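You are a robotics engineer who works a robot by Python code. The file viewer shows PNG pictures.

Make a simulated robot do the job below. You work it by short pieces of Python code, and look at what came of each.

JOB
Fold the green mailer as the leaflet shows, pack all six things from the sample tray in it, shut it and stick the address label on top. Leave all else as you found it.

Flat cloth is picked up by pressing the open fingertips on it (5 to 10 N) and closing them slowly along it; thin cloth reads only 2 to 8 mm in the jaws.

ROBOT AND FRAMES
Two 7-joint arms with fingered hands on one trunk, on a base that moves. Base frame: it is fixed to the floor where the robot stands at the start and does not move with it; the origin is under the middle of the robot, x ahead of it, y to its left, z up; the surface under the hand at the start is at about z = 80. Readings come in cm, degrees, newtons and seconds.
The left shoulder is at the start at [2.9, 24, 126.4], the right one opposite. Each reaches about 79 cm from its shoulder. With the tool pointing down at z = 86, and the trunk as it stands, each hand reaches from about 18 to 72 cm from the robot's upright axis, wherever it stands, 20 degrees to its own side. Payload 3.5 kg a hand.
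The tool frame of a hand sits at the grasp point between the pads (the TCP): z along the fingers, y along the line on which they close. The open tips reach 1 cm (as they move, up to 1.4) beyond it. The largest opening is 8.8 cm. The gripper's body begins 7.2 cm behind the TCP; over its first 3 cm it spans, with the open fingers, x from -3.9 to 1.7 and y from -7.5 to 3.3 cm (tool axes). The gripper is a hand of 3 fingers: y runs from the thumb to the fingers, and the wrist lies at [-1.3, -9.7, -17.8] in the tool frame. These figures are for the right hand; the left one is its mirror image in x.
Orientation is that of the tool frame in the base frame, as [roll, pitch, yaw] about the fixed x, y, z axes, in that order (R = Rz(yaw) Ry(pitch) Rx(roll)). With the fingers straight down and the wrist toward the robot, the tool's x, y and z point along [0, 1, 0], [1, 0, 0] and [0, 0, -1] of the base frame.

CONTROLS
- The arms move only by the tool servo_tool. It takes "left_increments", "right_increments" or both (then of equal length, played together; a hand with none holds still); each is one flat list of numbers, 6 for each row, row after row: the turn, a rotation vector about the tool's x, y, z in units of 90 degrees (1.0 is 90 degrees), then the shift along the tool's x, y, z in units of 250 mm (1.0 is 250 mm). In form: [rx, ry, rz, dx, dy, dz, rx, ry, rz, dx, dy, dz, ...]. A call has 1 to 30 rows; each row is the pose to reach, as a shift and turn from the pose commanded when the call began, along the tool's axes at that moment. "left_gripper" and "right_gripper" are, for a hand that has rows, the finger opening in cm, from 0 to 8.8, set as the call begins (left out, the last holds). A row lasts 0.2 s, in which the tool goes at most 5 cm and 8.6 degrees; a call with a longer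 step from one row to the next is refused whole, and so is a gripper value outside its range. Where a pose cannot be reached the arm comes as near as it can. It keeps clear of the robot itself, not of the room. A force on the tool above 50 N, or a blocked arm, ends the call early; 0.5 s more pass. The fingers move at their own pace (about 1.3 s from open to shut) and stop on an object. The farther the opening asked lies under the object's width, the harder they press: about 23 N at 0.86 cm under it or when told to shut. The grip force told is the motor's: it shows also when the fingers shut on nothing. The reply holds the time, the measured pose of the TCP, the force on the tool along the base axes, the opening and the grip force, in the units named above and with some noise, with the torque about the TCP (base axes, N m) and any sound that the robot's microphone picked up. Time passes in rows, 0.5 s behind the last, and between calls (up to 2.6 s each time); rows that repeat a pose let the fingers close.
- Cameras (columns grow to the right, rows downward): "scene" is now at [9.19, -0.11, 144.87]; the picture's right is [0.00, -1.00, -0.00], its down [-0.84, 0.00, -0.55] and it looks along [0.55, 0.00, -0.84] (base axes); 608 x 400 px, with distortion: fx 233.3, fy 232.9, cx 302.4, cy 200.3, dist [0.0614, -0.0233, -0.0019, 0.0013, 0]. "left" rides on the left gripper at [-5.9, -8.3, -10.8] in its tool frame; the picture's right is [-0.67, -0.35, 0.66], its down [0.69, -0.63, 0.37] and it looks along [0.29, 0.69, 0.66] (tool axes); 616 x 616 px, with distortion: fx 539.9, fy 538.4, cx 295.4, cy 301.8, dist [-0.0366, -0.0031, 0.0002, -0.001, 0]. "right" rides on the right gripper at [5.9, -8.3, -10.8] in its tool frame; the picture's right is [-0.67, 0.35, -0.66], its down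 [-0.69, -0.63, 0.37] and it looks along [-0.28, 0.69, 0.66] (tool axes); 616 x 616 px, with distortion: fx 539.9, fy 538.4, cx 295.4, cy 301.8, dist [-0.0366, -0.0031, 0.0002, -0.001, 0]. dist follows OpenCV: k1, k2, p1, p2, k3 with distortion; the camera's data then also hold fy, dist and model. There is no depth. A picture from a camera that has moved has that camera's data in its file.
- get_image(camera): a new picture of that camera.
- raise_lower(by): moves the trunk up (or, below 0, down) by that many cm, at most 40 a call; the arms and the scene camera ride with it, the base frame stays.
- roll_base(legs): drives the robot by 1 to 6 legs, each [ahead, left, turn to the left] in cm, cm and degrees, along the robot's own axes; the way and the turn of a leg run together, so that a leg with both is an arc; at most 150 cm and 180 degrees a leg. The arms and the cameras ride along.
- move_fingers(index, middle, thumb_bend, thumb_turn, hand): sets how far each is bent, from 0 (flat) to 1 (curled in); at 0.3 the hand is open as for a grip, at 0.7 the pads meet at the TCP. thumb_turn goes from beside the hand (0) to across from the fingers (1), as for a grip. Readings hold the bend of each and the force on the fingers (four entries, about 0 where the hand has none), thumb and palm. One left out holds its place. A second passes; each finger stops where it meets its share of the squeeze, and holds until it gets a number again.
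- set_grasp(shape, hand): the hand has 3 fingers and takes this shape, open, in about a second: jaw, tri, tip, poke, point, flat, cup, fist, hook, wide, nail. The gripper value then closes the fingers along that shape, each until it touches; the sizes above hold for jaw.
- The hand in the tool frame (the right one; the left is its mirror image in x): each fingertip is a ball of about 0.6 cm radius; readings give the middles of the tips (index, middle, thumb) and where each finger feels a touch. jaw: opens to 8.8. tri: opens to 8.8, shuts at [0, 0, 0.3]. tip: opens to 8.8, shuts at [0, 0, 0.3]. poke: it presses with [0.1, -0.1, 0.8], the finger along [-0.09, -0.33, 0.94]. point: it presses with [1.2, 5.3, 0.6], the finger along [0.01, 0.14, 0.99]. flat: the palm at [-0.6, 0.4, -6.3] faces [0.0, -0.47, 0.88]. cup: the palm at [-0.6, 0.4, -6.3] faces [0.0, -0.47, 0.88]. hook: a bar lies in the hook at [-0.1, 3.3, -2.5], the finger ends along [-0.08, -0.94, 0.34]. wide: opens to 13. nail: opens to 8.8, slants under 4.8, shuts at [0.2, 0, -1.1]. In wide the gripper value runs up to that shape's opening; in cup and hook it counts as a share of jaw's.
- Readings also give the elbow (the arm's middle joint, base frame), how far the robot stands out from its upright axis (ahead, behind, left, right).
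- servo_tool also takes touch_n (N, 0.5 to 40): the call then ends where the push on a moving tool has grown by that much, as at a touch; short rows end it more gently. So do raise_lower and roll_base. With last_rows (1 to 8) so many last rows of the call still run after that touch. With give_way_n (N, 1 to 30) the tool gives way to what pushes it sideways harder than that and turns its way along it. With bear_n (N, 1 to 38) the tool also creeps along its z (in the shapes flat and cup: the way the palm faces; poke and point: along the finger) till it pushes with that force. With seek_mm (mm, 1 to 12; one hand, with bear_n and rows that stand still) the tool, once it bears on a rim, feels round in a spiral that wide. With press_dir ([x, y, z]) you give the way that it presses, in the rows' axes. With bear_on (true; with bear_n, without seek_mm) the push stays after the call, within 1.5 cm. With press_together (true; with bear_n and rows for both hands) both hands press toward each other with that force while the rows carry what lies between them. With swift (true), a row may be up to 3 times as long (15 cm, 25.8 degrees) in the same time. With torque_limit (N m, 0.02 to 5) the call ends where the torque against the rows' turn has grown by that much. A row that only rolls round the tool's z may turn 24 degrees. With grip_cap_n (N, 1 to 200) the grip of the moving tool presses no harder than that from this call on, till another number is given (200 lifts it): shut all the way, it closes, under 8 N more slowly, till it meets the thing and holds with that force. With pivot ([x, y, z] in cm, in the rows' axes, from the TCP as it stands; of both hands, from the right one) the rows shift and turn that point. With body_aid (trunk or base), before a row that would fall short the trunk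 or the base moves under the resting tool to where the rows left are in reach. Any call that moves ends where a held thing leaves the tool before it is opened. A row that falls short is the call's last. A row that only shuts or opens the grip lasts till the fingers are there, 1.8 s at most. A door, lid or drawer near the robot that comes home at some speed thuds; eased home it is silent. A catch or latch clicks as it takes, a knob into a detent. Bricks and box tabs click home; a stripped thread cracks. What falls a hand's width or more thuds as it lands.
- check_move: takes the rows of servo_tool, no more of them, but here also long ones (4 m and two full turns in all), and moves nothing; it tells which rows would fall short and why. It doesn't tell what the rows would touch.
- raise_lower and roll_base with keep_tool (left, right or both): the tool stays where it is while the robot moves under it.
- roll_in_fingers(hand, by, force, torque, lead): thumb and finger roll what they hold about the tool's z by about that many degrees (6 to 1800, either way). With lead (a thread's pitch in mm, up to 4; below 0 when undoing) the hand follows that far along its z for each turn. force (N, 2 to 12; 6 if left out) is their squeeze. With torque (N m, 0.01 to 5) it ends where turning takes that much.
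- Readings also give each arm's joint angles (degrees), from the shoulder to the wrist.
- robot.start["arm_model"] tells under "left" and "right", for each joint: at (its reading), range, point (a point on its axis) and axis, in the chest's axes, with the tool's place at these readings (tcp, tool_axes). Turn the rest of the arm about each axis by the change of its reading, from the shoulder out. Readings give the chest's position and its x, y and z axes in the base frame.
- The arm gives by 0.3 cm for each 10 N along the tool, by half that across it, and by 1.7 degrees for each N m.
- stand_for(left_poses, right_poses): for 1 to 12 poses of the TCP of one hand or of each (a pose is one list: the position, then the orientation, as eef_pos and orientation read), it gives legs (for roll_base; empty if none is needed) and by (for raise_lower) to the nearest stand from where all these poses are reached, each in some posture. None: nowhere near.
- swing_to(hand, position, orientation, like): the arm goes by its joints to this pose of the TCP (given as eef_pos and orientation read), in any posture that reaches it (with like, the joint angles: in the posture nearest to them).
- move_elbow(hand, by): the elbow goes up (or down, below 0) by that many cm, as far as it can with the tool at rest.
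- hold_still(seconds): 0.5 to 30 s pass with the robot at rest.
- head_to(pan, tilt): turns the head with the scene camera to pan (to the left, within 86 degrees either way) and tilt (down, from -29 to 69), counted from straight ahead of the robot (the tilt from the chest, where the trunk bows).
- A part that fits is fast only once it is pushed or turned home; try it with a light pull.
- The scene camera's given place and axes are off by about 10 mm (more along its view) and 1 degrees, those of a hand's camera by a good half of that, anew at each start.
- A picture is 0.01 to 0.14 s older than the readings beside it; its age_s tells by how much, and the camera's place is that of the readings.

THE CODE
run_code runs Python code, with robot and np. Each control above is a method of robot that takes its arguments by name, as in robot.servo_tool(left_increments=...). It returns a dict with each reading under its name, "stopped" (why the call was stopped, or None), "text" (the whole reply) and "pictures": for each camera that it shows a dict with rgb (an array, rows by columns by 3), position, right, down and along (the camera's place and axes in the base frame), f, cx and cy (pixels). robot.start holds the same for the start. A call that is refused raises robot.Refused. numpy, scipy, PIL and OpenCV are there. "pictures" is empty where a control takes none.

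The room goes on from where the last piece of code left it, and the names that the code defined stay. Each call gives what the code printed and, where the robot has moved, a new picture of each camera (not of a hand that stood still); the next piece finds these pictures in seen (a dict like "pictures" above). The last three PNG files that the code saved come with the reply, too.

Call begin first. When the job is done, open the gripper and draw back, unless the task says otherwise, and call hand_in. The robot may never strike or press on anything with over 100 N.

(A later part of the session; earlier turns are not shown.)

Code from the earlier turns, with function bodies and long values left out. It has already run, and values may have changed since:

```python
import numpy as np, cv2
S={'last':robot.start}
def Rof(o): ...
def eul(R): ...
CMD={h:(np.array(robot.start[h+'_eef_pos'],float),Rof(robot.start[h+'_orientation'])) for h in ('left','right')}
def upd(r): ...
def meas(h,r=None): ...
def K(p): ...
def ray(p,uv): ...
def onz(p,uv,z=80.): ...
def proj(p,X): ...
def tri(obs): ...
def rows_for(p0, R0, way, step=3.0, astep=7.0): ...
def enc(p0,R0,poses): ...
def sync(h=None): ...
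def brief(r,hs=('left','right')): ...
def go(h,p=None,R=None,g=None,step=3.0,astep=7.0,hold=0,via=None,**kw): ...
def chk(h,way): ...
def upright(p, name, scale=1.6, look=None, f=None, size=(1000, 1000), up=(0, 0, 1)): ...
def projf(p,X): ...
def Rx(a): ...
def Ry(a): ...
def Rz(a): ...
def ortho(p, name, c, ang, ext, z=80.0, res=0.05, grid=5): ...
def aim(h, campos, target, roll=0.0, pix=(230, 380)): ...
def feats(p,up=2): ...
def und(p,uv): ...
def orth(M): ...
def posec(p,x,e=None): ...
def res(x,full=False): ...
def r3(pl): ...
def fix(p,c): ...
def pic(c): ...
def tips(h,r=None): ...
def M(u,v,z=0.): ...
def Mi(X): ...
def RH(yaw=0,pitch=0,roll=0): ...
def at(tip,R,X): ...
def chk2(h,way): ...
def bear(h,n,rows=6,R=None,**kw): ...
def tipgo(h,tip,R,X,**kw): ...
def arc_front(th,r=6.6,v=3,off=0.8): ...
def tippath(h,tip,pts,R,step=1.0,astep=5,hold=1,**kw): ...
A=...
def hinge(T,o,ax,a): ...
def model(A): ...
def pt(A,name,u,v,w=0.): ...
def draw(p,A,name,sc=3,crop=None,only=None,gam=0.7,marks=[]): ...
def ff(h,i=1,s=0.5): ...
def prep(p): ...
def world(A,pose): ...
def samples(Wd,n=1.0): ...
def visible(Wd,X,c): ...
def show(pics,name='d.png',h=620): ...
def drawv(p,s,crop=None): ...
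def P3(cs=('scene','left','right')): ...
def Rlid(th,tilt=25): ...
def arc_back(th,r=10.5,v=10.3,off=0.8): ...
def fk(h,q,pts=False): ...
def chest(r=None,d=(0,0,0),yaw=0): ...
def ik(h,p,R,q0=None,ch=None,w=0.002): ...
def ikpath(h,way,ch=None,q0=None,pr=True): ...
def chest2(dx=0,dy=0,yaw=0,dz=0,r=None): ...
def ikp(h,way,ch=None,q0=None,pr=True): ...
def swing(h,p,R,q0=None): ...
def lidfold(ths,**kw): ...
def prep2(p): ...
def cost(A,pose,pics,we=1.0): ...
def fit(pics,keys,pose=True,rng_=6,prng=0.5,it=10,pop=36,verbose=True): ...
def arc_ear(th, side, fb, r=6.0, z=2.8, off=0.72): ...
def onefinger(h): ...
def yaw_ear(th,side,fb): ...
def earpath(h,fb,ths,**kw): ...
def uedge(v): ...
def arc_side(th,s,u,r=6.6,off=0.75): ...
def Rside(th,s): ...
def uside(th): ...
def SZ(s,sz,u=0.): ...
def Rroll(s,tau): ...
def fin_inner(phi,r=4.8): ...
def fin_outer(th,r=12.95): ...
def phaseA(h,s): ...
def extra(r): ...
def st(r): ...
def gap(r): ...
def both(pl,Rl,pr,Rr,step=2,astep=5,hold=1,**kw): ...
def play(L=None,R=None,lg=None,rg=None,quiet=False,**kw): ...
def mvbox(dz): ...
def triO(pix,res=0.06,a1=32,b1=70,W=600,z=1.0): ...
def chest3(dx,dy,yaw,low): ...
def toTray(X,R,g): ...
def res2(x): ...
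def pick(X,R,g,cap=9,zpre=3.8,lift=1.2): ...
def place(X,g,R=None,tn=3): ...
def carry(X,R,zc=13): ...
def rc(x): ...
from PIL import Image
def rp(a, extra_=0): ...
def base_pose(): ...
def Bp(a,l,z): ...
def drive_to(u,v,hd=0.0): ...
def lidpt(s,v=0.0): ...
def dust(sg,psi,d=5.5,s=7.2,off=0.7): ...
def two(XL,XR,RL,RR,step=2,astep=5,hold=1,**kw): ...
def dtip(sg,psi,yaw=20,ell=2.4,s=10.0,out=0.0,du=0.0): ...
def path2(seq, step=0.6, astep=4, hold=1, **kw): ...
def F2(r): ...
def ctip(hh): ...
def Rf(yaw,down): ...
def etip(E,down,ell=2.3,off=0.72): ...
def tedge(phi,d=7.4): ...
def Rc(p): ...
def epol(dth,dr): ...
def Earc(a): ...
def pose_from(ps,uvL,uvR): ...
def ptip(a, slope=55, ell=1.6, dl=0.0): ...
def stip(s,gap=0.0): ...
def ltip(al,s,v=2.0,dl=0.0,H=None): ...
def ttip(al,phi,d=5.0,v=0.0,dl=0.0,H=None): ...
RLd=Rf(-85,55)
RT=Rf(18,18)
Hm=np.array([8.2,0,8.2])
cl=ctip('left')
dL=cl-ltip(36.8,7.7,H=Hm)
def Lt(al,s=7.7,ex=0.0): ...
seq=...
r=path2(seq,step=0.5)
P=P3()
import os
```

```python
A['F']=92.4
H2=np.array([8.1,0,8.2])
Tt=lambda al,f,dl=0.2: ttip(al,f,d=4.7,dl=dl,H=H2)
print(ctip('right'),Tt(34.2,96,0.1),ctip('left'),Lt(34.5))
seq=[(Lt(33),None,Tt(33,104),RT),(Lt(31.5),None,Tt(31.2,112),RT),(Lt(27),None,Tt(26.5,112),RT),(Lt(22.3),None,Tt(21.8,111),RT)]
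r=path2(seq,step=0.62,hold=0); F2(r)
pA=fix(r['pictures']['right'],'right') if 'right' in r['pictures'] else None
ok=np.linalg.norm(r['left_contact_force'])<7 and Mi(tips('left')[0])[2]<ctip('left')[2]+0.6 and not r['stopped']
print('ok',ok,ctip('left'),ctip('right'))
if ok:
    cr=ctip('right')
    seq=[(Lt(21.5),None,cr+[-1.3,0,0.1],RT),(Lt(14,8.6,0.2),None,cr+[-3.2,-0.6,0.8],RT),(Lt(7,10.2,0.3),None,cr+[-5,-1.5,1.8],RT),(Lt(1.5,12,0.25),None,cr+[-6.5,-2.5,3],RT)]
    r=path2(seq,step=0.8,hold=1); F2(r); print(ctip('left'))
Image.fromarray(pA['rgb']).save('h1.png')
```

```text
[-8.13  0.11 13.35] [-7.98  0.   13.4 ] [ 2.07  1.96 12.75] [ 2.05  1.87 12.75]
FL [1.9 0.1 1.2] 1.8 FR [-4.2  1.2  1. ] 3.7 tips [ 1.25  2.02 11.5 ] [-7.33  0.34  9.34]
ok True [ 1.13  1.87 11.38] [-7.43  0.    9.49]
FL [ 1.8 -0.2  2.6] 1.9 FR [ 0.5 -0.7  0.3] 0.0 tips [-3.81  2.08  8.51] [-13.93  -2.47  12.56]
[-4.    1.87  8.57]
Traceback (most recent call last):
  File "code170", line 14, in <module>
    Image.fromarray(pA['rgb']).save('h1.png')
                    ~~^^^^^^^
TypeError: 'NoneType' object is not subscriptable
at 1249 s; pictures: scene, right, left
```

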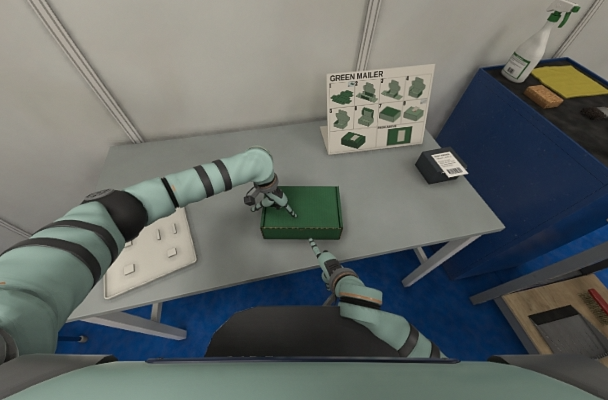

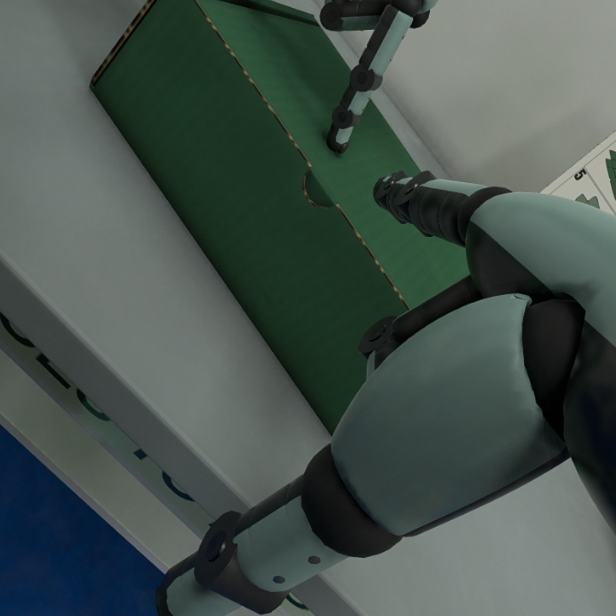

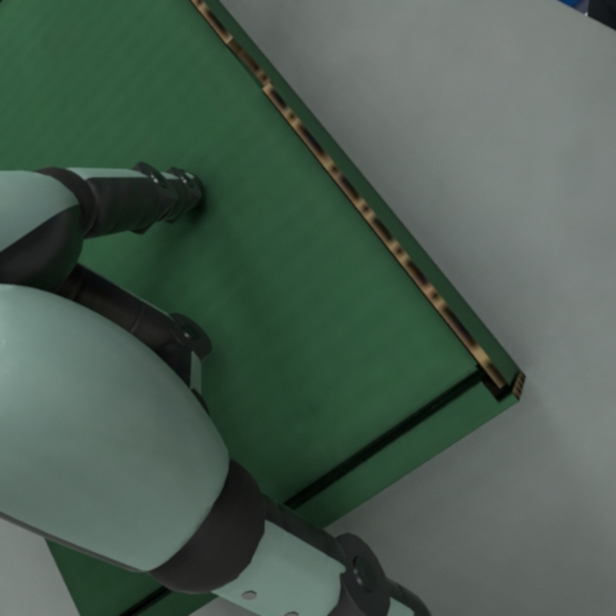

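```python
cl=ctip('left')
r=path2([(cl+[0,0,-0.3],None,None,None)],step=0.15,hold=2); F2(r)
if r['left_finger forces'][0]<3.5:
    r=path2([(cl+[0,0,-0.55],None,None,None)],step=0.15,hold=2); F2(r)
r=robot.hold_still(seconds=20); upd(r); F2(r)
cl=ctip('left')
r=path2([(cl+[0,0,1.2],None,None,None)],step=0.15,hold=0); F2(r)
r=path2([(cl+[0,1,5],None,(-17,-9,15),Rf(35,18)),((-4,20,17),Rf(-70,20),(-10,-20,16),Rf(60,15))],step=2,astep=6); F2(r)
P=P3(); A.update(L=90,T=90,B=90,F=90); fit(P,['F','B','L'],pose=True,rng_=2,prng=0.2); show(P,'i1.png')
```

```text
FL [1.2 0.2 3.5] 4.2 FR [-0.2 -0.5 -0.3] 0.0 tips [-4.06  2.01  8.36] [-13.92  -2.46  12.51]
FL [0.9 0.5 4.5] 4.5 FR [ 0.2 -0.2  0.1] 0.0 tips [-4.01  2.    8.36] [-13.93  -2.46  12.53]
FL [ 0.1  0.9 -0.7] 0.1 FR [-0.7  0.  -1.4] 0.0 tips [-4.08  2.01  9.3 ] [-13.92  -2.47  12.54]
FL [0.3 0.5 0.1] 0.0 FR [-0.8  0.6  0.1] 0.0 tips [-4.01 20.23 17.18] [-10.   -19.98  16.06]
pose [48.49 19.89  0.38] {'F': 89.3, 'B': 92.4, 'L': 88.1} -1442.9
at 1275 s; pictures: scene, right, left
```

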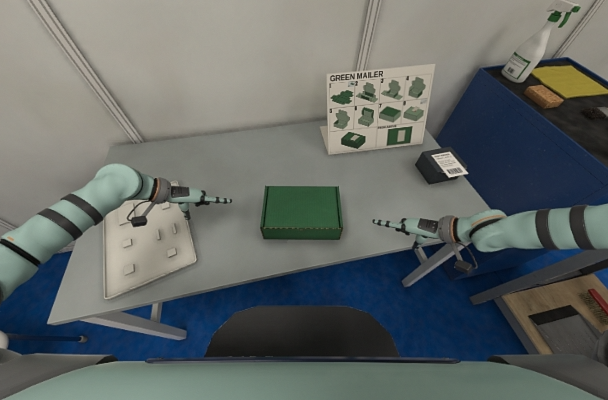

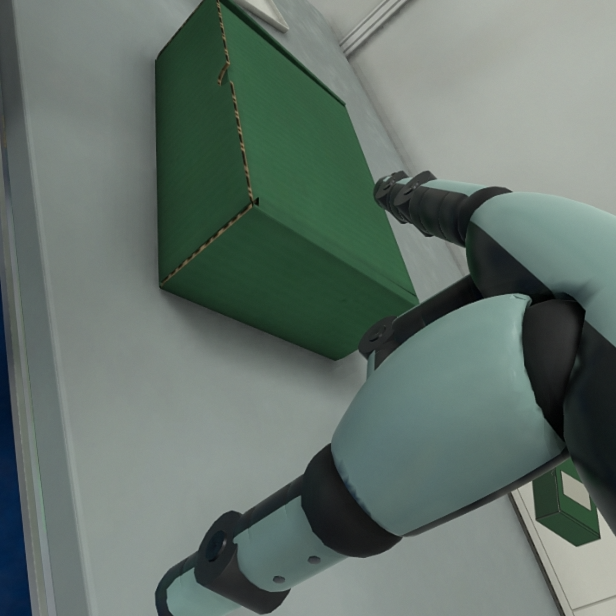

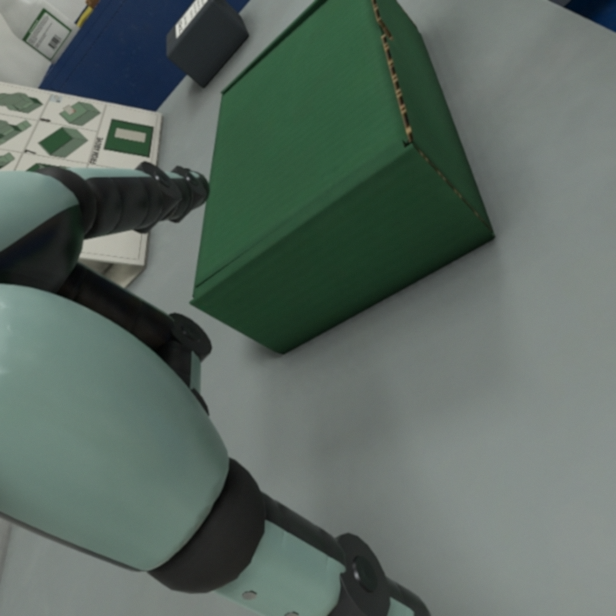

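```python
r=path2([((-8,26,26),Rf(-65,28),(-8,-24,28),Rf(50,28))],step=3)
for hh in ('left','right'):
    r=robot.set_grasp(shape='jaw',hand=hh); upd(r)
sync()
r=robot.raise_lower(by=-4); upd(r); sync()
r=drive_to(-45,-22,0)
print(r['stands out'],Mi(meas('left')[0]),Mi(meas('right')[0]))
ps=pic('scene'); Image.fromarray(ps['rgb'][90:260,300:520]).resize((1320,1020),Image.BICUBIC).save('j1.png')
```

```text
robot at [-45.4 -21.5] hd 0.6 None
[43.2, 26.3, 59.5, 57.7] [-6.73 12.07 19.95] [ -8.44 -52.29  21.89]
at 1283 s; pictures: scene, right, left, j1.png
```

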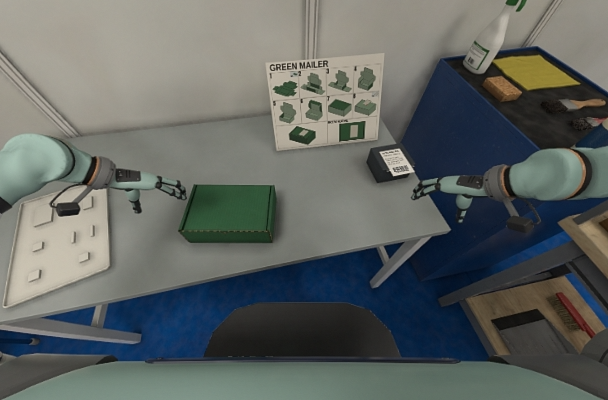

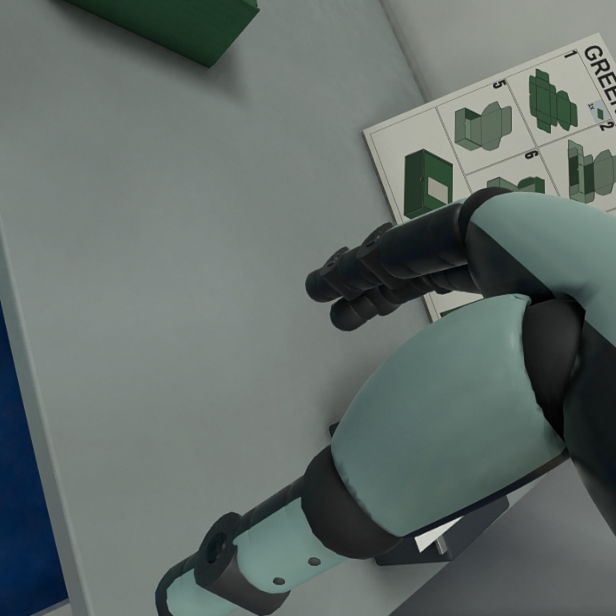

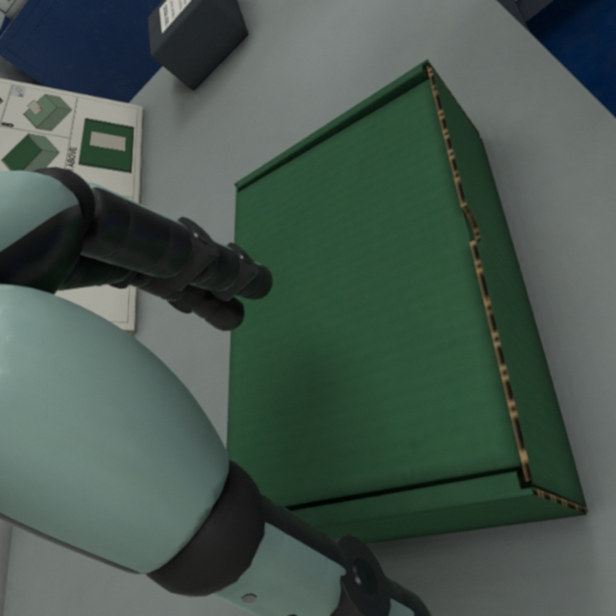

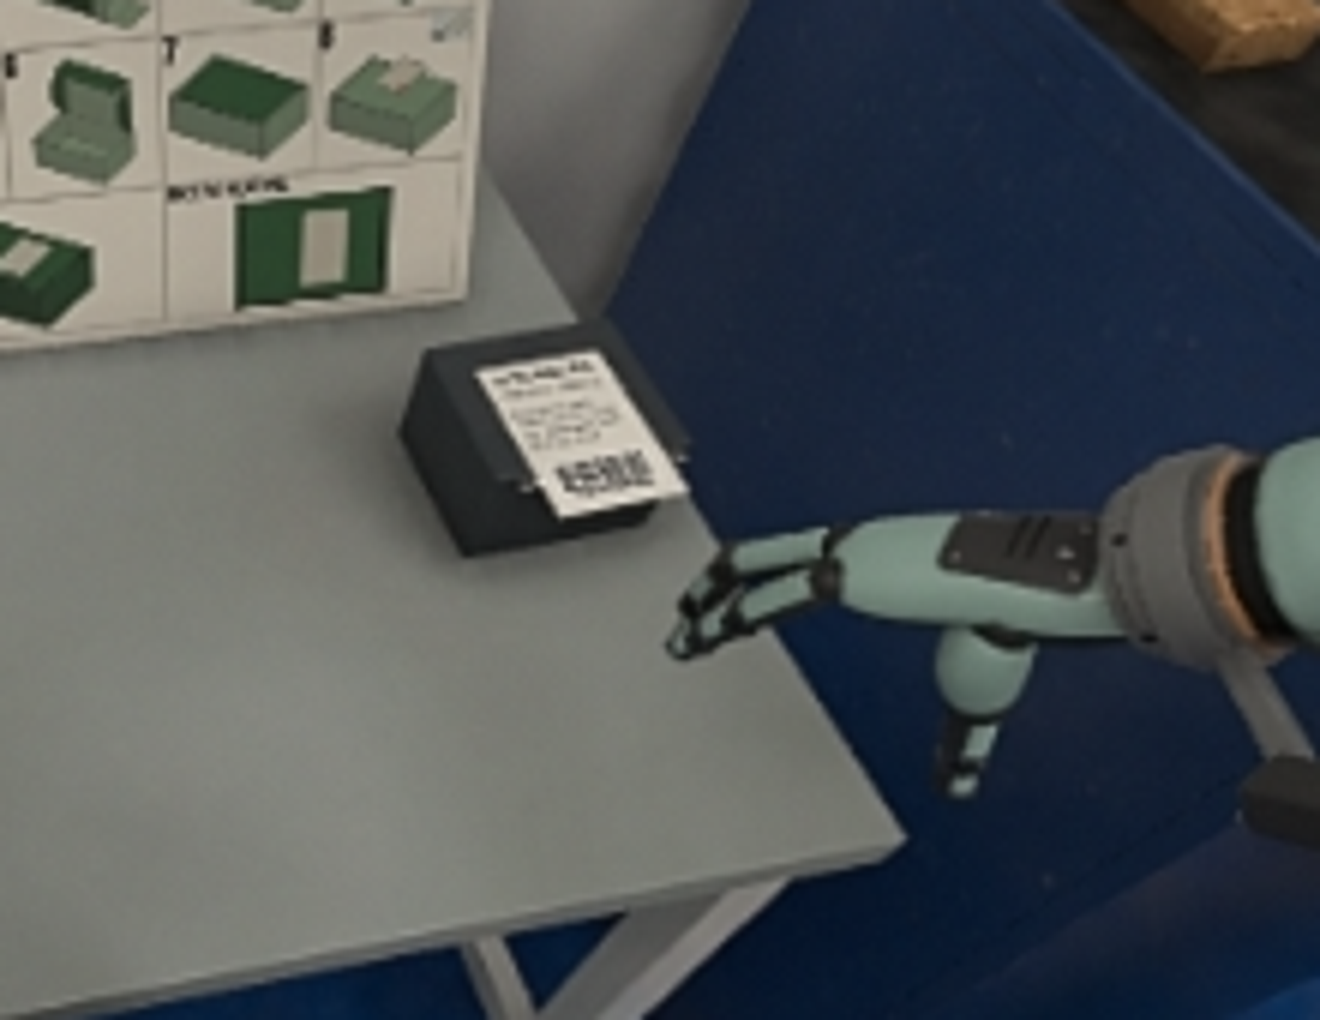

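```python
def sp(x,y): return (300+x/6-.5,90+y/6-.5)
for z in (87,88,89):
    print(z,[onz(ps,sp(*q),z).round(1) for q in ((478,370),(597,350),(688,495),(560,518))])
print('foot',[onz(ps,sp(*q),80).round(1) for q in ((400,432),(465,555),(640,525))],'table corner',onz(ps,sp(907,837),80).round(1))
print('cart',onz(ps,(440,301),0).round(0),[onz(ps,(560,222),z).round(0) for z in (70,85,95)],[onz(ps,(440,301),z).round(0) for z in (15,30)])
r=S['last']; print(r['right_elbow'],r['right_joint angles'])
Lc=np.array([64,-31,88.])
for cp in ([42,-24,104],[52,-12,97],[45,-36,108]):
    for roll in (0,30,-30,60,-60):
        out=aim('right',np.array(cp,float),Lc,roll=roll,pix=(200,200))
        q=ik('right',out[0],out[1]); print(cp,roll,out[0].round(0),np.round(eul(out[1]),0),np.round(q[0],0) if isinstance(q,tuple) else q, np.round(q[1:3],1) if isinstance(q,tuple) else '')
```

```text
87 [array([ 73.4, -29.3,  87. ]), array([ 75.1, -36.7,  87. ]), array([ 63.6, -39.3,  87. ]), array([ 61.9, -32. ,  87. ])]
88 [array([ 72.4, -28.9,  88. ]), array([ 74.1, -36.1,  88. ]), array([ 62.8, -38.7,  88. ]), array([ 61.1, -31.5,  88. ])]
89 [array([ 71.4, -28.4,  89. ]), array([ 73. , -35.6,  89. ]), array([ 61.9, -38.1,  89. ]), array([ 60.2, -31. ,  89. ])]
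foot [array([ 75. , -26.5,  80. ]), array([ 64.8, -29.1,  80. ]), array([ 67.3, -40.1,  80. ])] table corner [ 46.  -48.9  80. ]
cart [ 41. -82.   0.] [array([ 55., -96.,  70.]), array([ 46., -78.,  85.]), array([ 41., -65.,  95.])] [array([ 38., -74.,  15.]), array([ 35., -66.,  30.])]
[18.21, -51.91, 140.35] [113.1, 90.9, -146.7, 122.8, -59.9, 10.3, 138.1]
[42, -24, 104] 0 [ 50. -32.  95.] [172.   0.  75.] [ 100.   56. -145.  116.   30.  -61.  162.] [0. 0.]
[42, -24, 104] 30 [ 49. -30.  93.] [174. -24.  57.] [  67.   70. -107.  117.   23.  -69.  170.] [0. 0.]
[42, -24, 104] -30 [ 51. -33.  97.] [177.  24.  93.] [ 106.   51. -145.  113.   43.  -62.  128.] [0. 0.]
[42, -24, 104] 60 [ 49. -27.  91.] [-172.  -46.   31.] [ 22.  60. -56. 115.  14. -70. 170.] [0. 0.]
[42, -24, 104] -60 [ 53. -32.  99.] [-166.   45.  121.] [ 110.   47. -145.   86.  -80.   33.  170.] [ 3.5 31.3]
[52, -12, 97] 0 [ 54. -25.  90.] [159.   1.  35.] [  51.   33.  -74.   86.   59. -135.  170.] [0. 0.]
[52, -12, 97] 30 [ 55. -23.  88.] [160. -27.  23.] [  24.   14.  -38.   82.    1. -113.  159.] [0. 0.]
[52, -12, 97] -30 [ 54. -26.  93.] [163.  28.  47.] [  98.   18. -140.   81.  100.  -89.  149.] [0. 0.]
[52, -12, 97] 60 [ 57. -21.  87.] [172. -53.   4.] [ 17.  -8. -14.  70. -44. -82. 170.] [0. 0.]
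[52, -12, 97] -60 [ 56. -26.  95.] [179.  54.  70.] [  93.   18. -132.   69.  104. -101.  113.] [0. 0.]
[45, -36, 108] 0 [ 54. -39.  97.] [-178.   -0.  107.] [ 101.   68. -145.   92.  -38.   -0.  160.] [0. 0.]
[45, -36, 108] 30 [ 52. -38.  95.] [-175.  -21.   85.] [  88.   76. -130.   94.  -29.    2.  168.] [0. 0.]
[45, -36, 108] -30 [ 56. -39.  99.] [-173.   20.  130.] [ 105.   64. -145.   90.  -76.    6.  170.] [0.4 3.8]
[45, -36, 108] 60 [ 51. -36.  94.] [-161.  -38.   57.] [  71.   81. -112.   98.   -8.   -2.  170.] [0. 0.]
[45, -36, 108] -60 [ 58. -37. 101.] [-158.   36.  159.] [  83.   74. -105.  100. -140.   39.  170.] [0. 0.]
at 1283 s; pictures: none, as the robot has not moved
```

```python
def Rp(az,down=0.0,roll=0.0):
    # thumb on top; tool z along azimuth az (base frame), pitched down
    z=Rz(az)@np.array([np.cos(np.radians(down)),0,-np.sin(np.radians(down))])
    x=Rz(az)@np.array([0,-1.,0]); y=np.cross(z,x)
    return np.array([x,y,z]).T@Rz(roll)
print(Rp(0).round(2))
am=robot.start['arm_model']['right']; print([j['range'] for j in am['joints']] if 'joints' in am else am)
rng=np.random.default_rng(0)
def sols(hh,p,R,n=24,ch=None):
    out=[]
    for i in range(n):
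        q0=[rng.uniform(-10,70),rng.uniform(10,70),rng.uniform(-70,50),rng.uniform(50,110),rng.uniform(-160,160),rng.uniform(-110,110),rng.uniform(-160,160)]
        q=ik(hh,p,R,q0=q0,ch=ch)
        if q[1]<0.2 and q[2]<1: out.append(np.round(q[0],0))
    return out
for s_ in sols('right',np.array([63,-35,87.5]),Rp(13)): print(s_)
```

```text
[[ 0.  0.  1.]
 [-1.  0.  0.]
 [ 0. -1.  0.]]
{'at': [14.86, 30.84, 7.1, 125.37, 72.07, -123.67, 58.68], 'range': [[-66.0, 170.0], [-23.0, 147.0], [-147.0, 147.0], [2.0, 144.0], [-164.0, 164.0], [-164.0, 164.0], [-172.0, 172.0]], 'point': [[3.8, -17.2, 0.13], [4.31, -23.92, 0.2], [6.57, -28.47, -7.27], [14.6, -39.18, -23.81], [22.55, -37.98, -18.58], [34.81, -32.8, -4.41], [38.29, -32.81, -8.67]], 'axis': [[-0.0005, -0.9551, 0.2963], [-0.9662, -0.076, -0.2464], [0.2505, -0.5036, -0.8268], [-0.1802, -0.8634, 0.4713], [0.6307, 0.2663, 0.7289], [0.8893, -0.4501, 0.0811], [0.6327, -0.0006, -0.7744]], 'slides': [False, False, False, False, False, False, False], 'tcp': [45.19, -31.55, -21.8], 'tool_axes': [[0.0001, 1.0, -0.0007], [0.9992, 0.0, 0.0393], [0.0393, -0.0007, -0.9992]]}
[ 44.  55. -78.  72. 162.  16.  96.]
[  20.    5.   25.   71. -162.   54.  -60.]
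[  28.   48.  -48.   72.   32.  -19. -139.]
[ 17.  24.  -4.  71.  51. -39. 170.]
[  19.   34.  -20.   71. -147.   31.  -12.]
[  17.   21.   -1.   71. -151.   41.  -34.]
[ 39.  53. -69.  72.   3. -16. -96.]
[  35.   52.  -61.   72.   15.  -16. -113.]
[  20.   37.  -25.   71.   47.  -28. -170.]
[  55.   55. -100.   72.  -28.  -22.  -40.]
[  27.   46.  -44.   71. -155.   20.   25.]
[  30.   49.  -52.   72. -162.   18.   40.]
[ 21.   4.  26.  71.  46. -55. 148.]
[ 44.  55. -78.  72. 162.  16.  96.]
[  20.   37.  -25.   71.   47.  -28. -170.]
[ 23.  -1.  34.  71.  44. -58. 142.]
[  34.   51.  -59.   72.   18.  -16. -117.]
[ 17.  24.  -4.  71.  51. -39. 170.]
[ 44.  55. -78.  72. 162.  16.  96.]
[  19.    6.   22.   71. -161.   53.  -57.]
[ 40. -13.  71.  72.  34. -68. 121.]
[  22.   41.  -32.   71.   44.  -25. -162.]
[ 29.  -7.  49.  72.  40. -63. 134.]
at 1283 s; pictures: none, as the robot has not moved
```

```python
R1=Rp(13,0)
way=[(np.array([42,-28,106.]),Rp(10,10)),(np.array([52,-37,93.]),Rp(13,5)),(np.array([63,-35,87.5]),R1),(np.array([60,-35,95.]),Rp(13,5)),(np.array([52,-20,100.]),Rp(8,12)),(np.array([50,-3,98.]),Rp(0,18)),(np.array([52,-3,91.]),Rp(0,18))]
for q0 in ([30,49,-52,100,28,-18,-130],[20,34,-20,100,-147,31,-12],[20,20,0,100,50,-40,165]):
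    print('seed',q0); q=q0
    for p_,R_ in way:
        o=ik('right',p_,R_,q0=q); q=o[0]; print('  ',np.round(q,0),np.round(o[1:3],1),np.round(o[3],0) if len(o)>3 else '')
```

```text
seed [30, 49, -52, 100, 28, -18, -130]
   [  -2.   27.   -0.  142.   62. -111. -130.] [1.5 2. ] [[  5. -20. 128.]
 [  6. -27. 128.]
 [  5. -31. 120.]
 [  7. -40. 101.]
 [ 15. -37. 105.]
 [ 28. -30. 118.]
 [ 31. -30. 114.]]
   [  -2.   31.   -0.  105.   52.  -60. -170.] [0. 0.] [[  5. -20. 128.]
 [  5. -27. 128.]
 [  5. -31. 120.]
 [  7. -42. 102.]
 [ 16. -42. 101.]
 [ 35. -40. 104.]
 [ 39. -39. 101.]]
   [  20.   37.  -25.   71.   47.  -28. -170.] [0. 0.] [[  5. -20. 128.]
 [  6. -26. 128.]
 [  9. -32. 121.]
 [ 18. -43. 106.]
 [ 27. -42. 101.]
 [ 45. -38.  97.]
 [ 50. -37.  94.]]
   [  16.   45.  -20.   93.   51.  -51. -153.] [0. 0.] [[  5. -20. 128.]
 [  6. -26. 128.]
 [  8. -33. 122.]
 [ 16. -46. 108.]
 [ 25. -45. 106.]
 [ 43. -38. 106.]
 [ 47. -37. 103.]]
   [  16.   25.  -24.  120.   42. -100. -119.] [0. 0.] [[  5. -20. 128.]
 [  6. -26. 128.]
 [  8. -30. 120.]
 [ 16. -38. 102.]
 [ 24. -32. 104.]
 [ 37. -21. 113.]
 [ 40. -20. 109.]]
   [  25.   -2.  -39.  102.   28. -117.  -96.] [0. 0.] [[  5. -20. 128.]
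 [  6. -26. 128.]
 [ 10. -26. 120.]
 [ 20. -22. 101.]
 [ 26. -15. 103.]
 [ 36.  -2. 113.]
 [ 39.  -2. 108.]]
   [ 27.   3. -44.  89.  23. -99. -97.] [0. 0.] [[  5. -20. 128.]
 [  7. -26. 128.]
 [ 10. -26. 120.]
 [ 21. -24. 102.]
 [ 27. -17. 101.]
 [ 38.  -2. 106.]
 [ 41.  -2. 101.]]
seed [20, 34, -20, 100, -147, 31, -12]
   [   7.   73.  -22.  142. -162.   75.   31.] [1.3 5.8] [[  5. -20. 128.]
 [  6. -26. 128.]
 [  7. -35. 125.]
 [ 11. -55. 119.]
 [ 18. -48. 118.]
 [ 28. -32. 119.]
 [ 32. -31. 115.]]
   [   5.   60.  -29.  106. -161.   39.   23.] [0. 0.] [[  5. -20. 128.]
 [  6. -26. 128.]
 [  6. -34. 124.]
 [ 10. -52. 112.]
 [ 19. -49. 108.]
 [ 35. -40. 104.]
 [ 39. -39. 101.]]
   [  25.   44.  -39.   71. -151.   22.   16.] [0. 0.] [[  5. -20. 128.]
 [  6. -26. 128.]
 [ 10. -32. 122.]
 [ 20. -45. 108.]
 [ 28. -44. 104.]
 [ 45. -38.  97.]
 [ 50. -37.  94.]]
   [  23.   57.  -37.   94. -155.   41.   20.] [0. 0.] [[  5. -20. 128.]
 [  6. -26. 128.]
 [  9. -34. 124.]
 [ 18. -50. 113.]
 [ 27. -47. 110.]
 [ 43. -38. 106.]
 [ 47. -37. 103.]]
   [  90.   57. -114.  119. -162.   59.   88.] [0.6 6.2] [[  5. -20. 128.]
 [  8. -26. 130.]
 [ 15. -31. 131.]
 [ 33. -42. 133.]
 [ 37. -36. 127.]
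 [ 39. -21. 115.]
 [ 42. -20. 111.]]
   [  92.   22. -108.  103. -157.   81.   96.] [0. 0.] [[  5. -20. 128.]
 [  8. -26. 130.]
 [ 17. -26. 130.]
 [ 38. -25. 129.]
 [ 39. -17. 124.]
 [ 36.  -2. 113.]
 [ 39.  -2. 108.]]
   [  83.   17. -111.   90. -161.   74.   97.] [0. 0.] [[  5. -20. 128.]
 [  8. -26. 130.]
 [ 17. -26. 128.]
 [ 37. -24. 124.]
 [ 39. -17. 118.]
 [ 38.  -2. 106.]
 [ 41.  -2. 101.]]
seed [20, 20, 0, 100, 50, -40, 165]
   [  -5.  -21.   20.  142.   46. -105.  170.] [ 2.1 10.8] [[  5. -20. 128.]
 [  5. -27. 128.]
 [  5. -23. 120.]
 [  5. -17.  99.]
 [ 13. -21. 103.]
 [ 25. -31. 114.]
 [ 30. -30. 111.]]
   [  7.  -5.  33. 106.  51. -86. 161.] [0. 0.] [[  5. -20. 128.]
 [  6. -26. 128.]
 [  7. -26. 119.]
 [ 11. -25.  98.]
 [ 19. -30.  98.]
 [ 35. -40. 104.]
 [ 39. -39. 101.]]
   [ 22.   1.  31.  71.  45. -57. 144.] [0. 0.] [[  5. -20. 128.]
 [  6. -26. 128.]
 [  9. -26. 120.]
 [ 19. -27. 101.]
 [ 27. -30.  98.]
 [ 45. -38.  97.]
 [ 50. -37.  94.]]
   [ 21.  -3.  32.  94.  42. -83. 163.] [0. 0.] [[  5. -20. 128.]
 [  6. -26. 128.]
 [  9. -26. 120.]
 [ 18. -25. 100.]
 [ 27. -29. 100.]
 [ 43. -38. 106.]
 [ 47. -37. 103.]]
   [  4. -21.  11. 119.  26. -86. 170.] [ 1.4 12.3] [[  5. -20. 128.]
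 [  6. -26. 128.]
 [  6. -23. 120.]
 [  9. -16. 100.]
 [ 19. -18. 101.]
 [ 35. -24. 110.]
 [ 39. -23. 106.]]
   [ -7. -21. -13. 109.  15. -60. 170.] [ 3.5 32.6] [[  5. -20. 128.]
 [  5. -27. 128.]
 [  4. -23. 120.]
 [  4. -15. 100.]
 [ 14. -13. 100.]
 [ 32. -12. 104.]
 [ 37. -10. 101.]]
   [ -1. -21.  -7.  94.  15. -53. 170.] [ 3.  28.2] [[  5. -20. 128.]
 [  6. -27. 128.]
 [  5. -23. 120.]
 [  7. -15. 100.]
 [ 16. -13.  98.]
 [ 35. -12.  99.]
 [ 39. -10.  96.]]
at 1283 s; pictures: none, as the robot has not moved
```

```python
p0,R0=CMD['right']
r=go('right',np.array([45,-26,107.]),R0,g=3.0,step=3,quiet=True); print(r['stopped'],r['right_elbow'])
r=swing('right',np.array([50,-29,103.]),Rp(12,10),[18,45,-28,108,48,-68,-135]); r=S['last']; sync()
print(r['right_joint angles'],r['right_elbow'],r['stopped'],r['stands out']); extra(r)
P=P3()
Image.fromarray(P[2]['rgb']).save('k1.png')
```

```text
None [22.88, -47.67, 144.46]
swing q [  10.   54.  -20.  127.   55.  -80. -121.] 0.0 0.0 elb [-36. -69.  30.]
R pos [50.0, -28.89, 102.91] ori [-100.1, -0.2, -78.0] F [-0.2, 0.4, 0.2] w 3.1 gf 0.1
[12.3, 57.4, -22.9, 128.0, 54.3, -79.3, -117.8]
[12.3, 57.4, -22.9, 128.0, 54.3, -79.3, -117.8] [13.76, -50.85, 111.39] None [47.9, 26.3, 59.6, 56.1]
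at 1288 s; pictures: scene, right, k1.png
```

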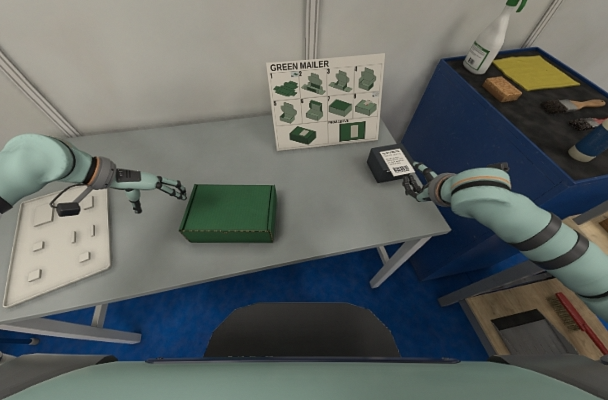

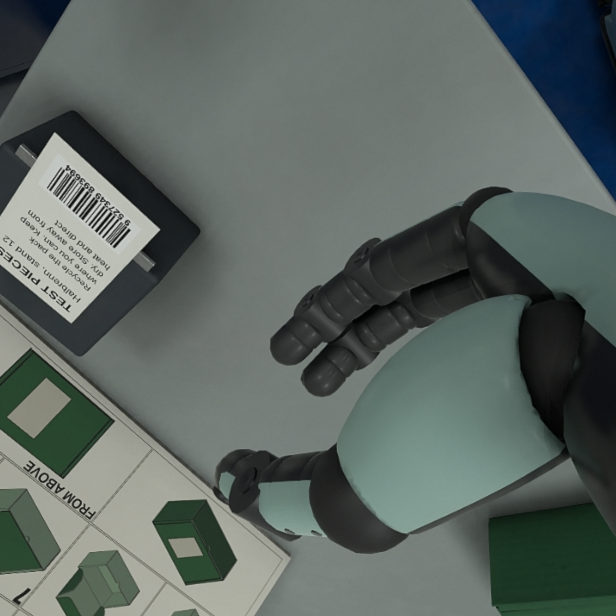

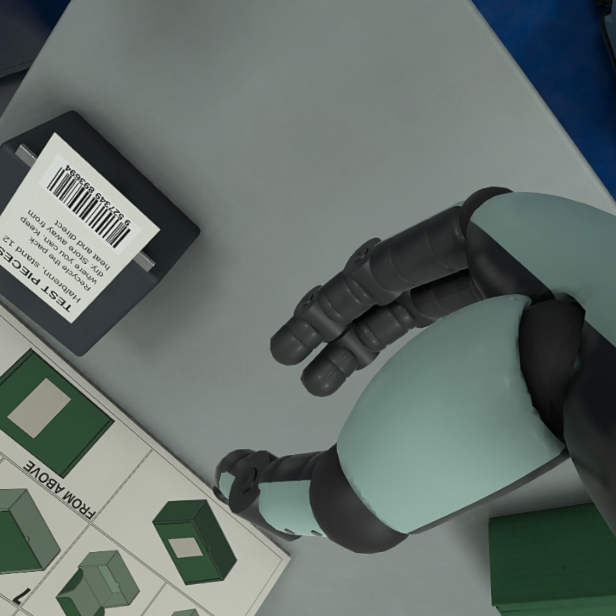

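```python
V1=P[2]
r=go('right',np.array([53.5,-37.5,93.]),Rp(13,5),step=2.5,hold=2,quiet=True); print(r['stopped'],r['right_joint angles'],r['right_elbow'])
V2=pic('right'); Image.fromarray(V2['rgb'][:500,:500]).resize((1250,1250),Image.BICUBIC).save('k2.png')
Image.fromarray(V1['rgb'][90:390,:300]).resize((1200,1200),Image.BICUBIC).save('k3.png')
```

```text
None [6.3, 57.5, -25.5, 102.2, 45.5, -39.3, -145.0] [10.87, -50.91, 111.01]
at 1290 s; pictures: scene, right, k2.png, k3.png
```

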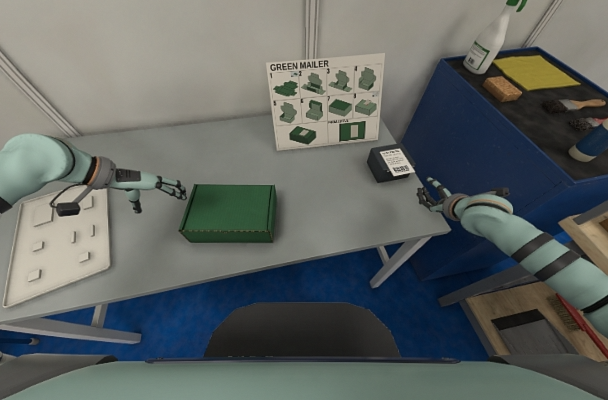

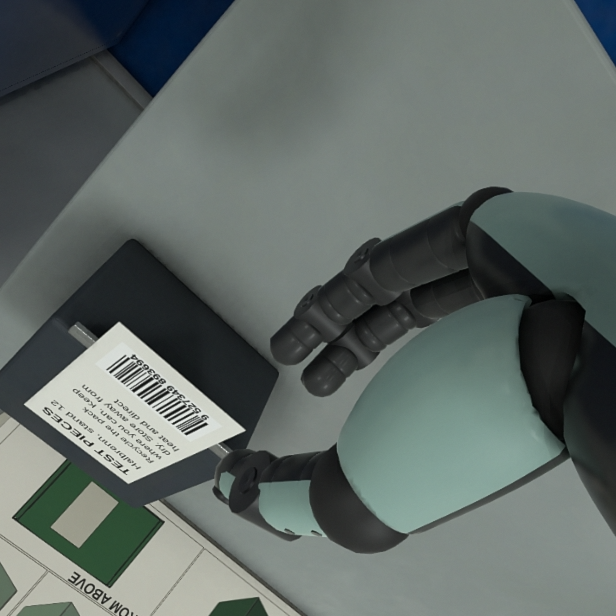

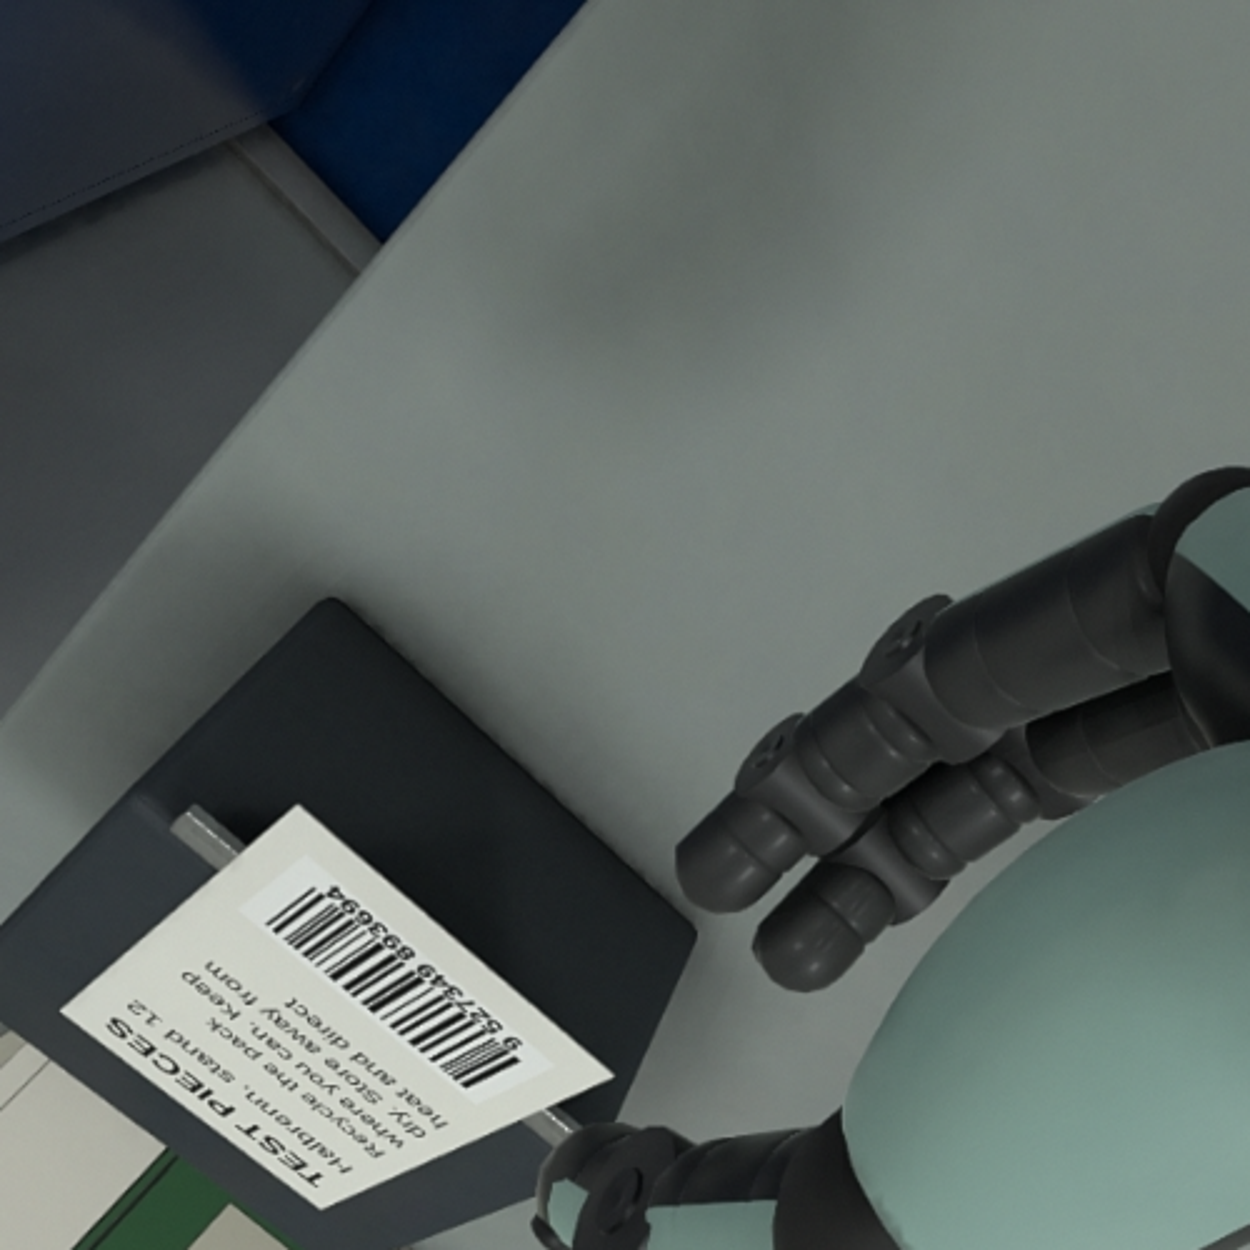

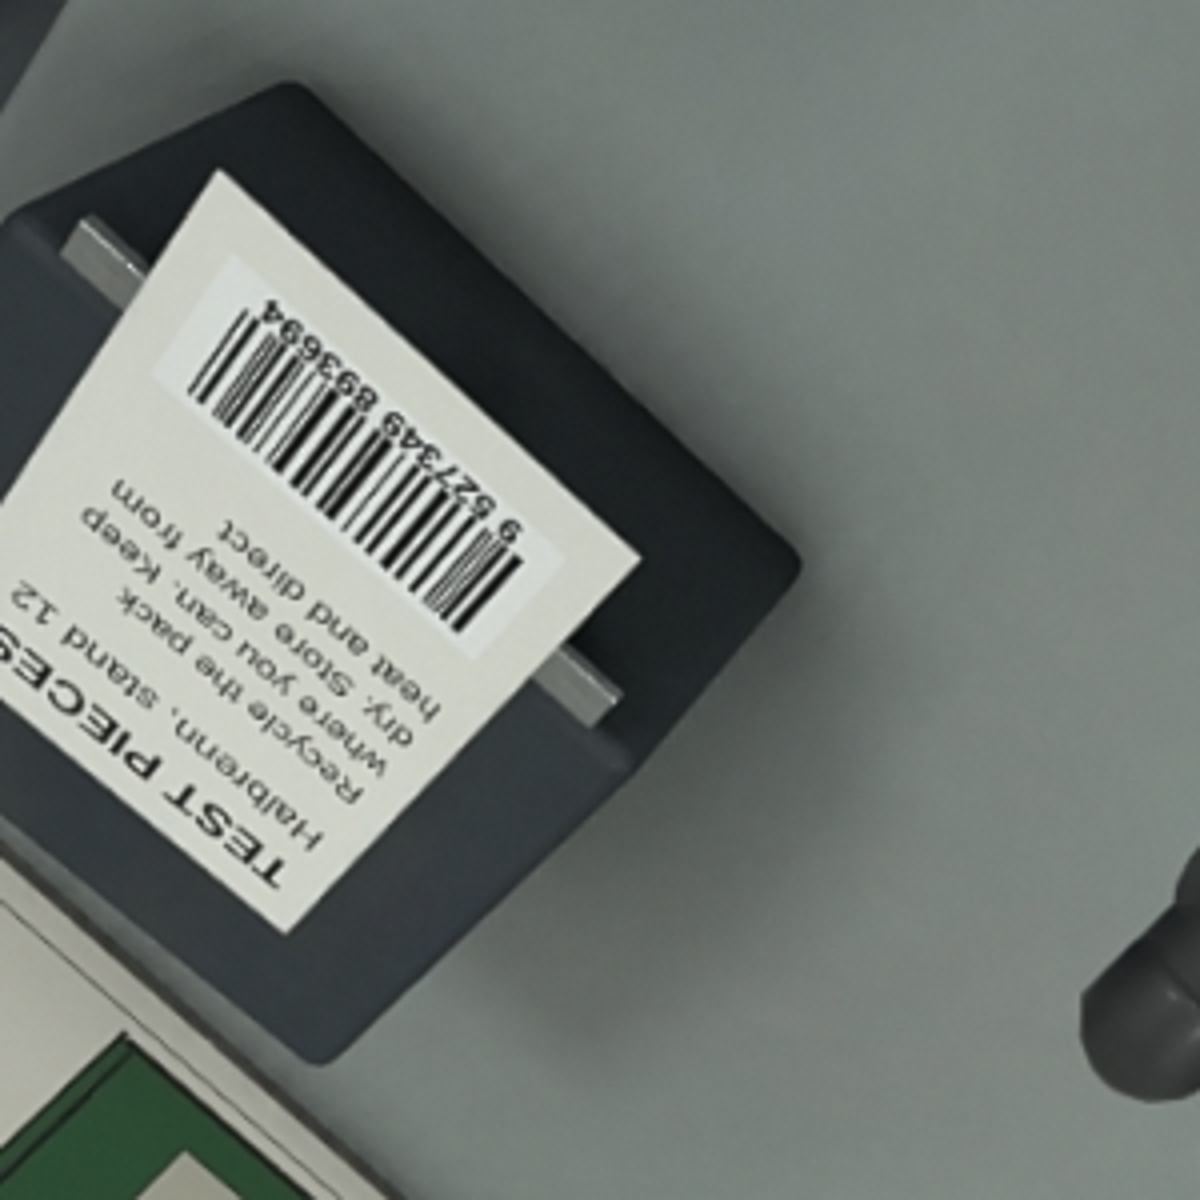

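```python
a1=lambda x,y:(x/4-.375,90+y/4-.375); a2=lambda x,y:(x/2.5-.3,y/2.5-.3)
pts=dict(NR=((219,168),(299,803),(688,495)),NL=((642,558),(613,1076),(560,518)),FL=((286,934),(323,1208),(478,370)),barR=((87,217),(191,807),None),footL=((802,566),(697,935),None),footR=((293,80),(331,597),None))
LP={}
for k,(u1,u2,u3) in pts.items():
    o=tri([(V1,a1(*u1)),(V2,a2(*u2))]); X=o[0] if isinstance(o,tuple) else o
    LP[k]=np.array(X); print(k,np.round(X,2), o[1] if isinstance(o,tuple) else '')
    if u3: 
        o=tri([(V1,a1(*u1)),(V2,a2(*u2)),(ps,sp(*u3))]); print('    ',np.round(o[0] if isinstance(o,tuple) else o,2))
print('FR',onz(V2,a2(60,1011),LP['FL'][2]), 'barL',onz(V1,a1(623,697),LP['barR'][2]))
e=LP['FL']-LP['NL']; w=LP['NL']-LP['NR']; print(np.linalg.norm(e),np.degrees(np.arctan2(e[1],e[0])),np.linalg.norm(w),np.degrees(np.arctan2(-w[0],w[1])))
print('overhang',(LP['barR']-LP['NR'])@e/np.linalg.norm(e))
```

```text
NR [ 63.52 -39.25  87.55] [array([-1.5,  0.1]), array([ 1.9, -0.3])]
     [ 63.56 -39.21  87.38]
NL [ 61.66 -31.89  87.61] [array([-1.7,  0.4]), array([ 2. , -0.5])]
     [ 61.72 -31.82  87.45]
FL [ 72.69 -29.14  87.58] [array([-1.2,  0.2]), array([ 1.3, -0.3])]
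     [ 72.81 -29.09  87.53]
barR [ 66.15 -39.81  87.36] [array([-1.8, -0. ]), array([ 2.1, -0.2])]
footL [ 64.48 -29.03  80.25] [array([-1.1,  0.3]), array([ 1.3, -0.3])]
footR [ 67.24 -40.44  80.26] [array([-1.8,  0.1]), array([ 2.1, -0.3])]
FR [ 74.78 -36.5   87.58] barL [ 63.6  -30.11  87.36]
11.367440457997603 13.995447263864687 7.587246718750139 14.189274304350668
overhang 2.4167651564144843
at 1290 s; pictures: none, as the robot has not moved
```

```python
az=14.1; ez=Rz(az)@np.array([1,0,0.]); ey=Rz(az)@np.array([0,1,0.])
Ne=np.array([62.62,-35.54,87.4])
R1=Rp(az,0)
chk2('right',[(Ne-4*ez,R1),(Ne+1.0*ez,R1),(Ne+[0,0,4],R1)])
r=go('right',Ne-4*ez,R1,g=2.6,step=2,quiet=True); print(r['stopped'],r['right_joint angles'])
r=go('right',Ne+0.95*ez,R1,step=0.6,hold=2,touch_n=3,quiet=True); print(r['stopped'],r['right_joint angles'],r['right_contact_force'],r['right_finger forces'])
print(meas('right')[0]-Ne,[((t-Ne)@Rz(az)).round(2) for t in tips('right')])
```

```text
every row is in reach
None [17.1, 49.7, -37.0, 81.1, 37.5, -21.5, -150.0]
None [28.7, 47.4, -46.5, 69.7, 41.0, -17.8, -149.6] [-0.2, -0.2, 0.2] [0.0, 0.1, 0.0, 0.0, 0.0, 0.0]
[1.11 0.26 0.17] [array([ 1.45, -0.49, -1.69]), array([ 1.47,  0.95, -1.75]), array([1.37, 0.  , 2.11])]
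at 1294 s; pictures: scene, right
```

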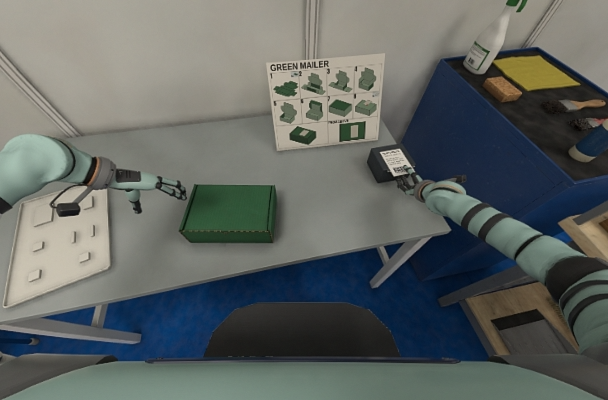

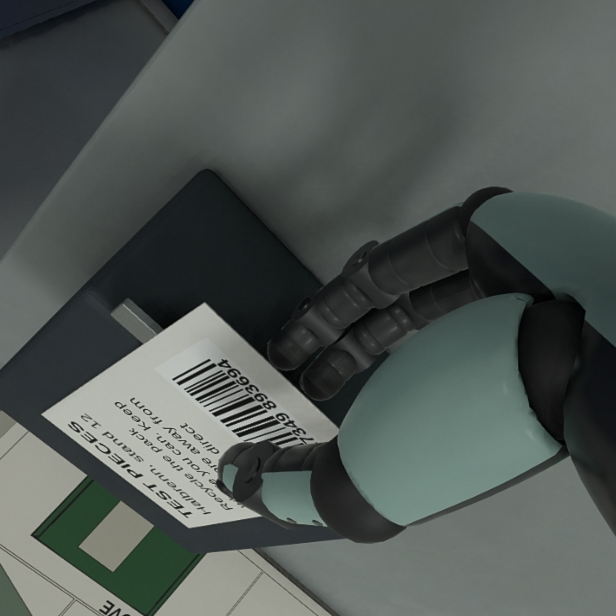

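```python
Pg=Ne+0.85*ez+[0,0,-0.12]
r=go('right',Pg,R1,hold=1,quiet=True)
r=go('right',g=0,hold=7,grip_cap_n=12,quiet=True)
print(r['right_contact_force'],r['right_finger forces'],r['right_grip_width'],r['right_fingertips'])
V3=pic('right')
r=go('right',Pg+[0,0,1.5]-0.5*ez,Rp(az,5),step=0.25,hold=1,touch_n=5,quiet=True); extra(r)
print(r['stopped'],r['right_contact_force'],r['right_finger forces'],r['right_grip_width'])
Image.fromarray(V3['rgb']).save('k4.png')
```

```text
[0.5, 0.0, 2.6] [6.9, 1.9, 0.0, 0.0, 11.4, 0.1] 0.0 [[0.57, 0.31, 0.36], [-0.86, 0.38, 0.18], [0.04, -0.55, 0.23]]
None [0.2, -0.6, -0.3] [7.3, 3.1, 0.0, 0.0, 10.4, 0.1] 0.0
at 1299 s; pictures: scene, right, k4.png
```

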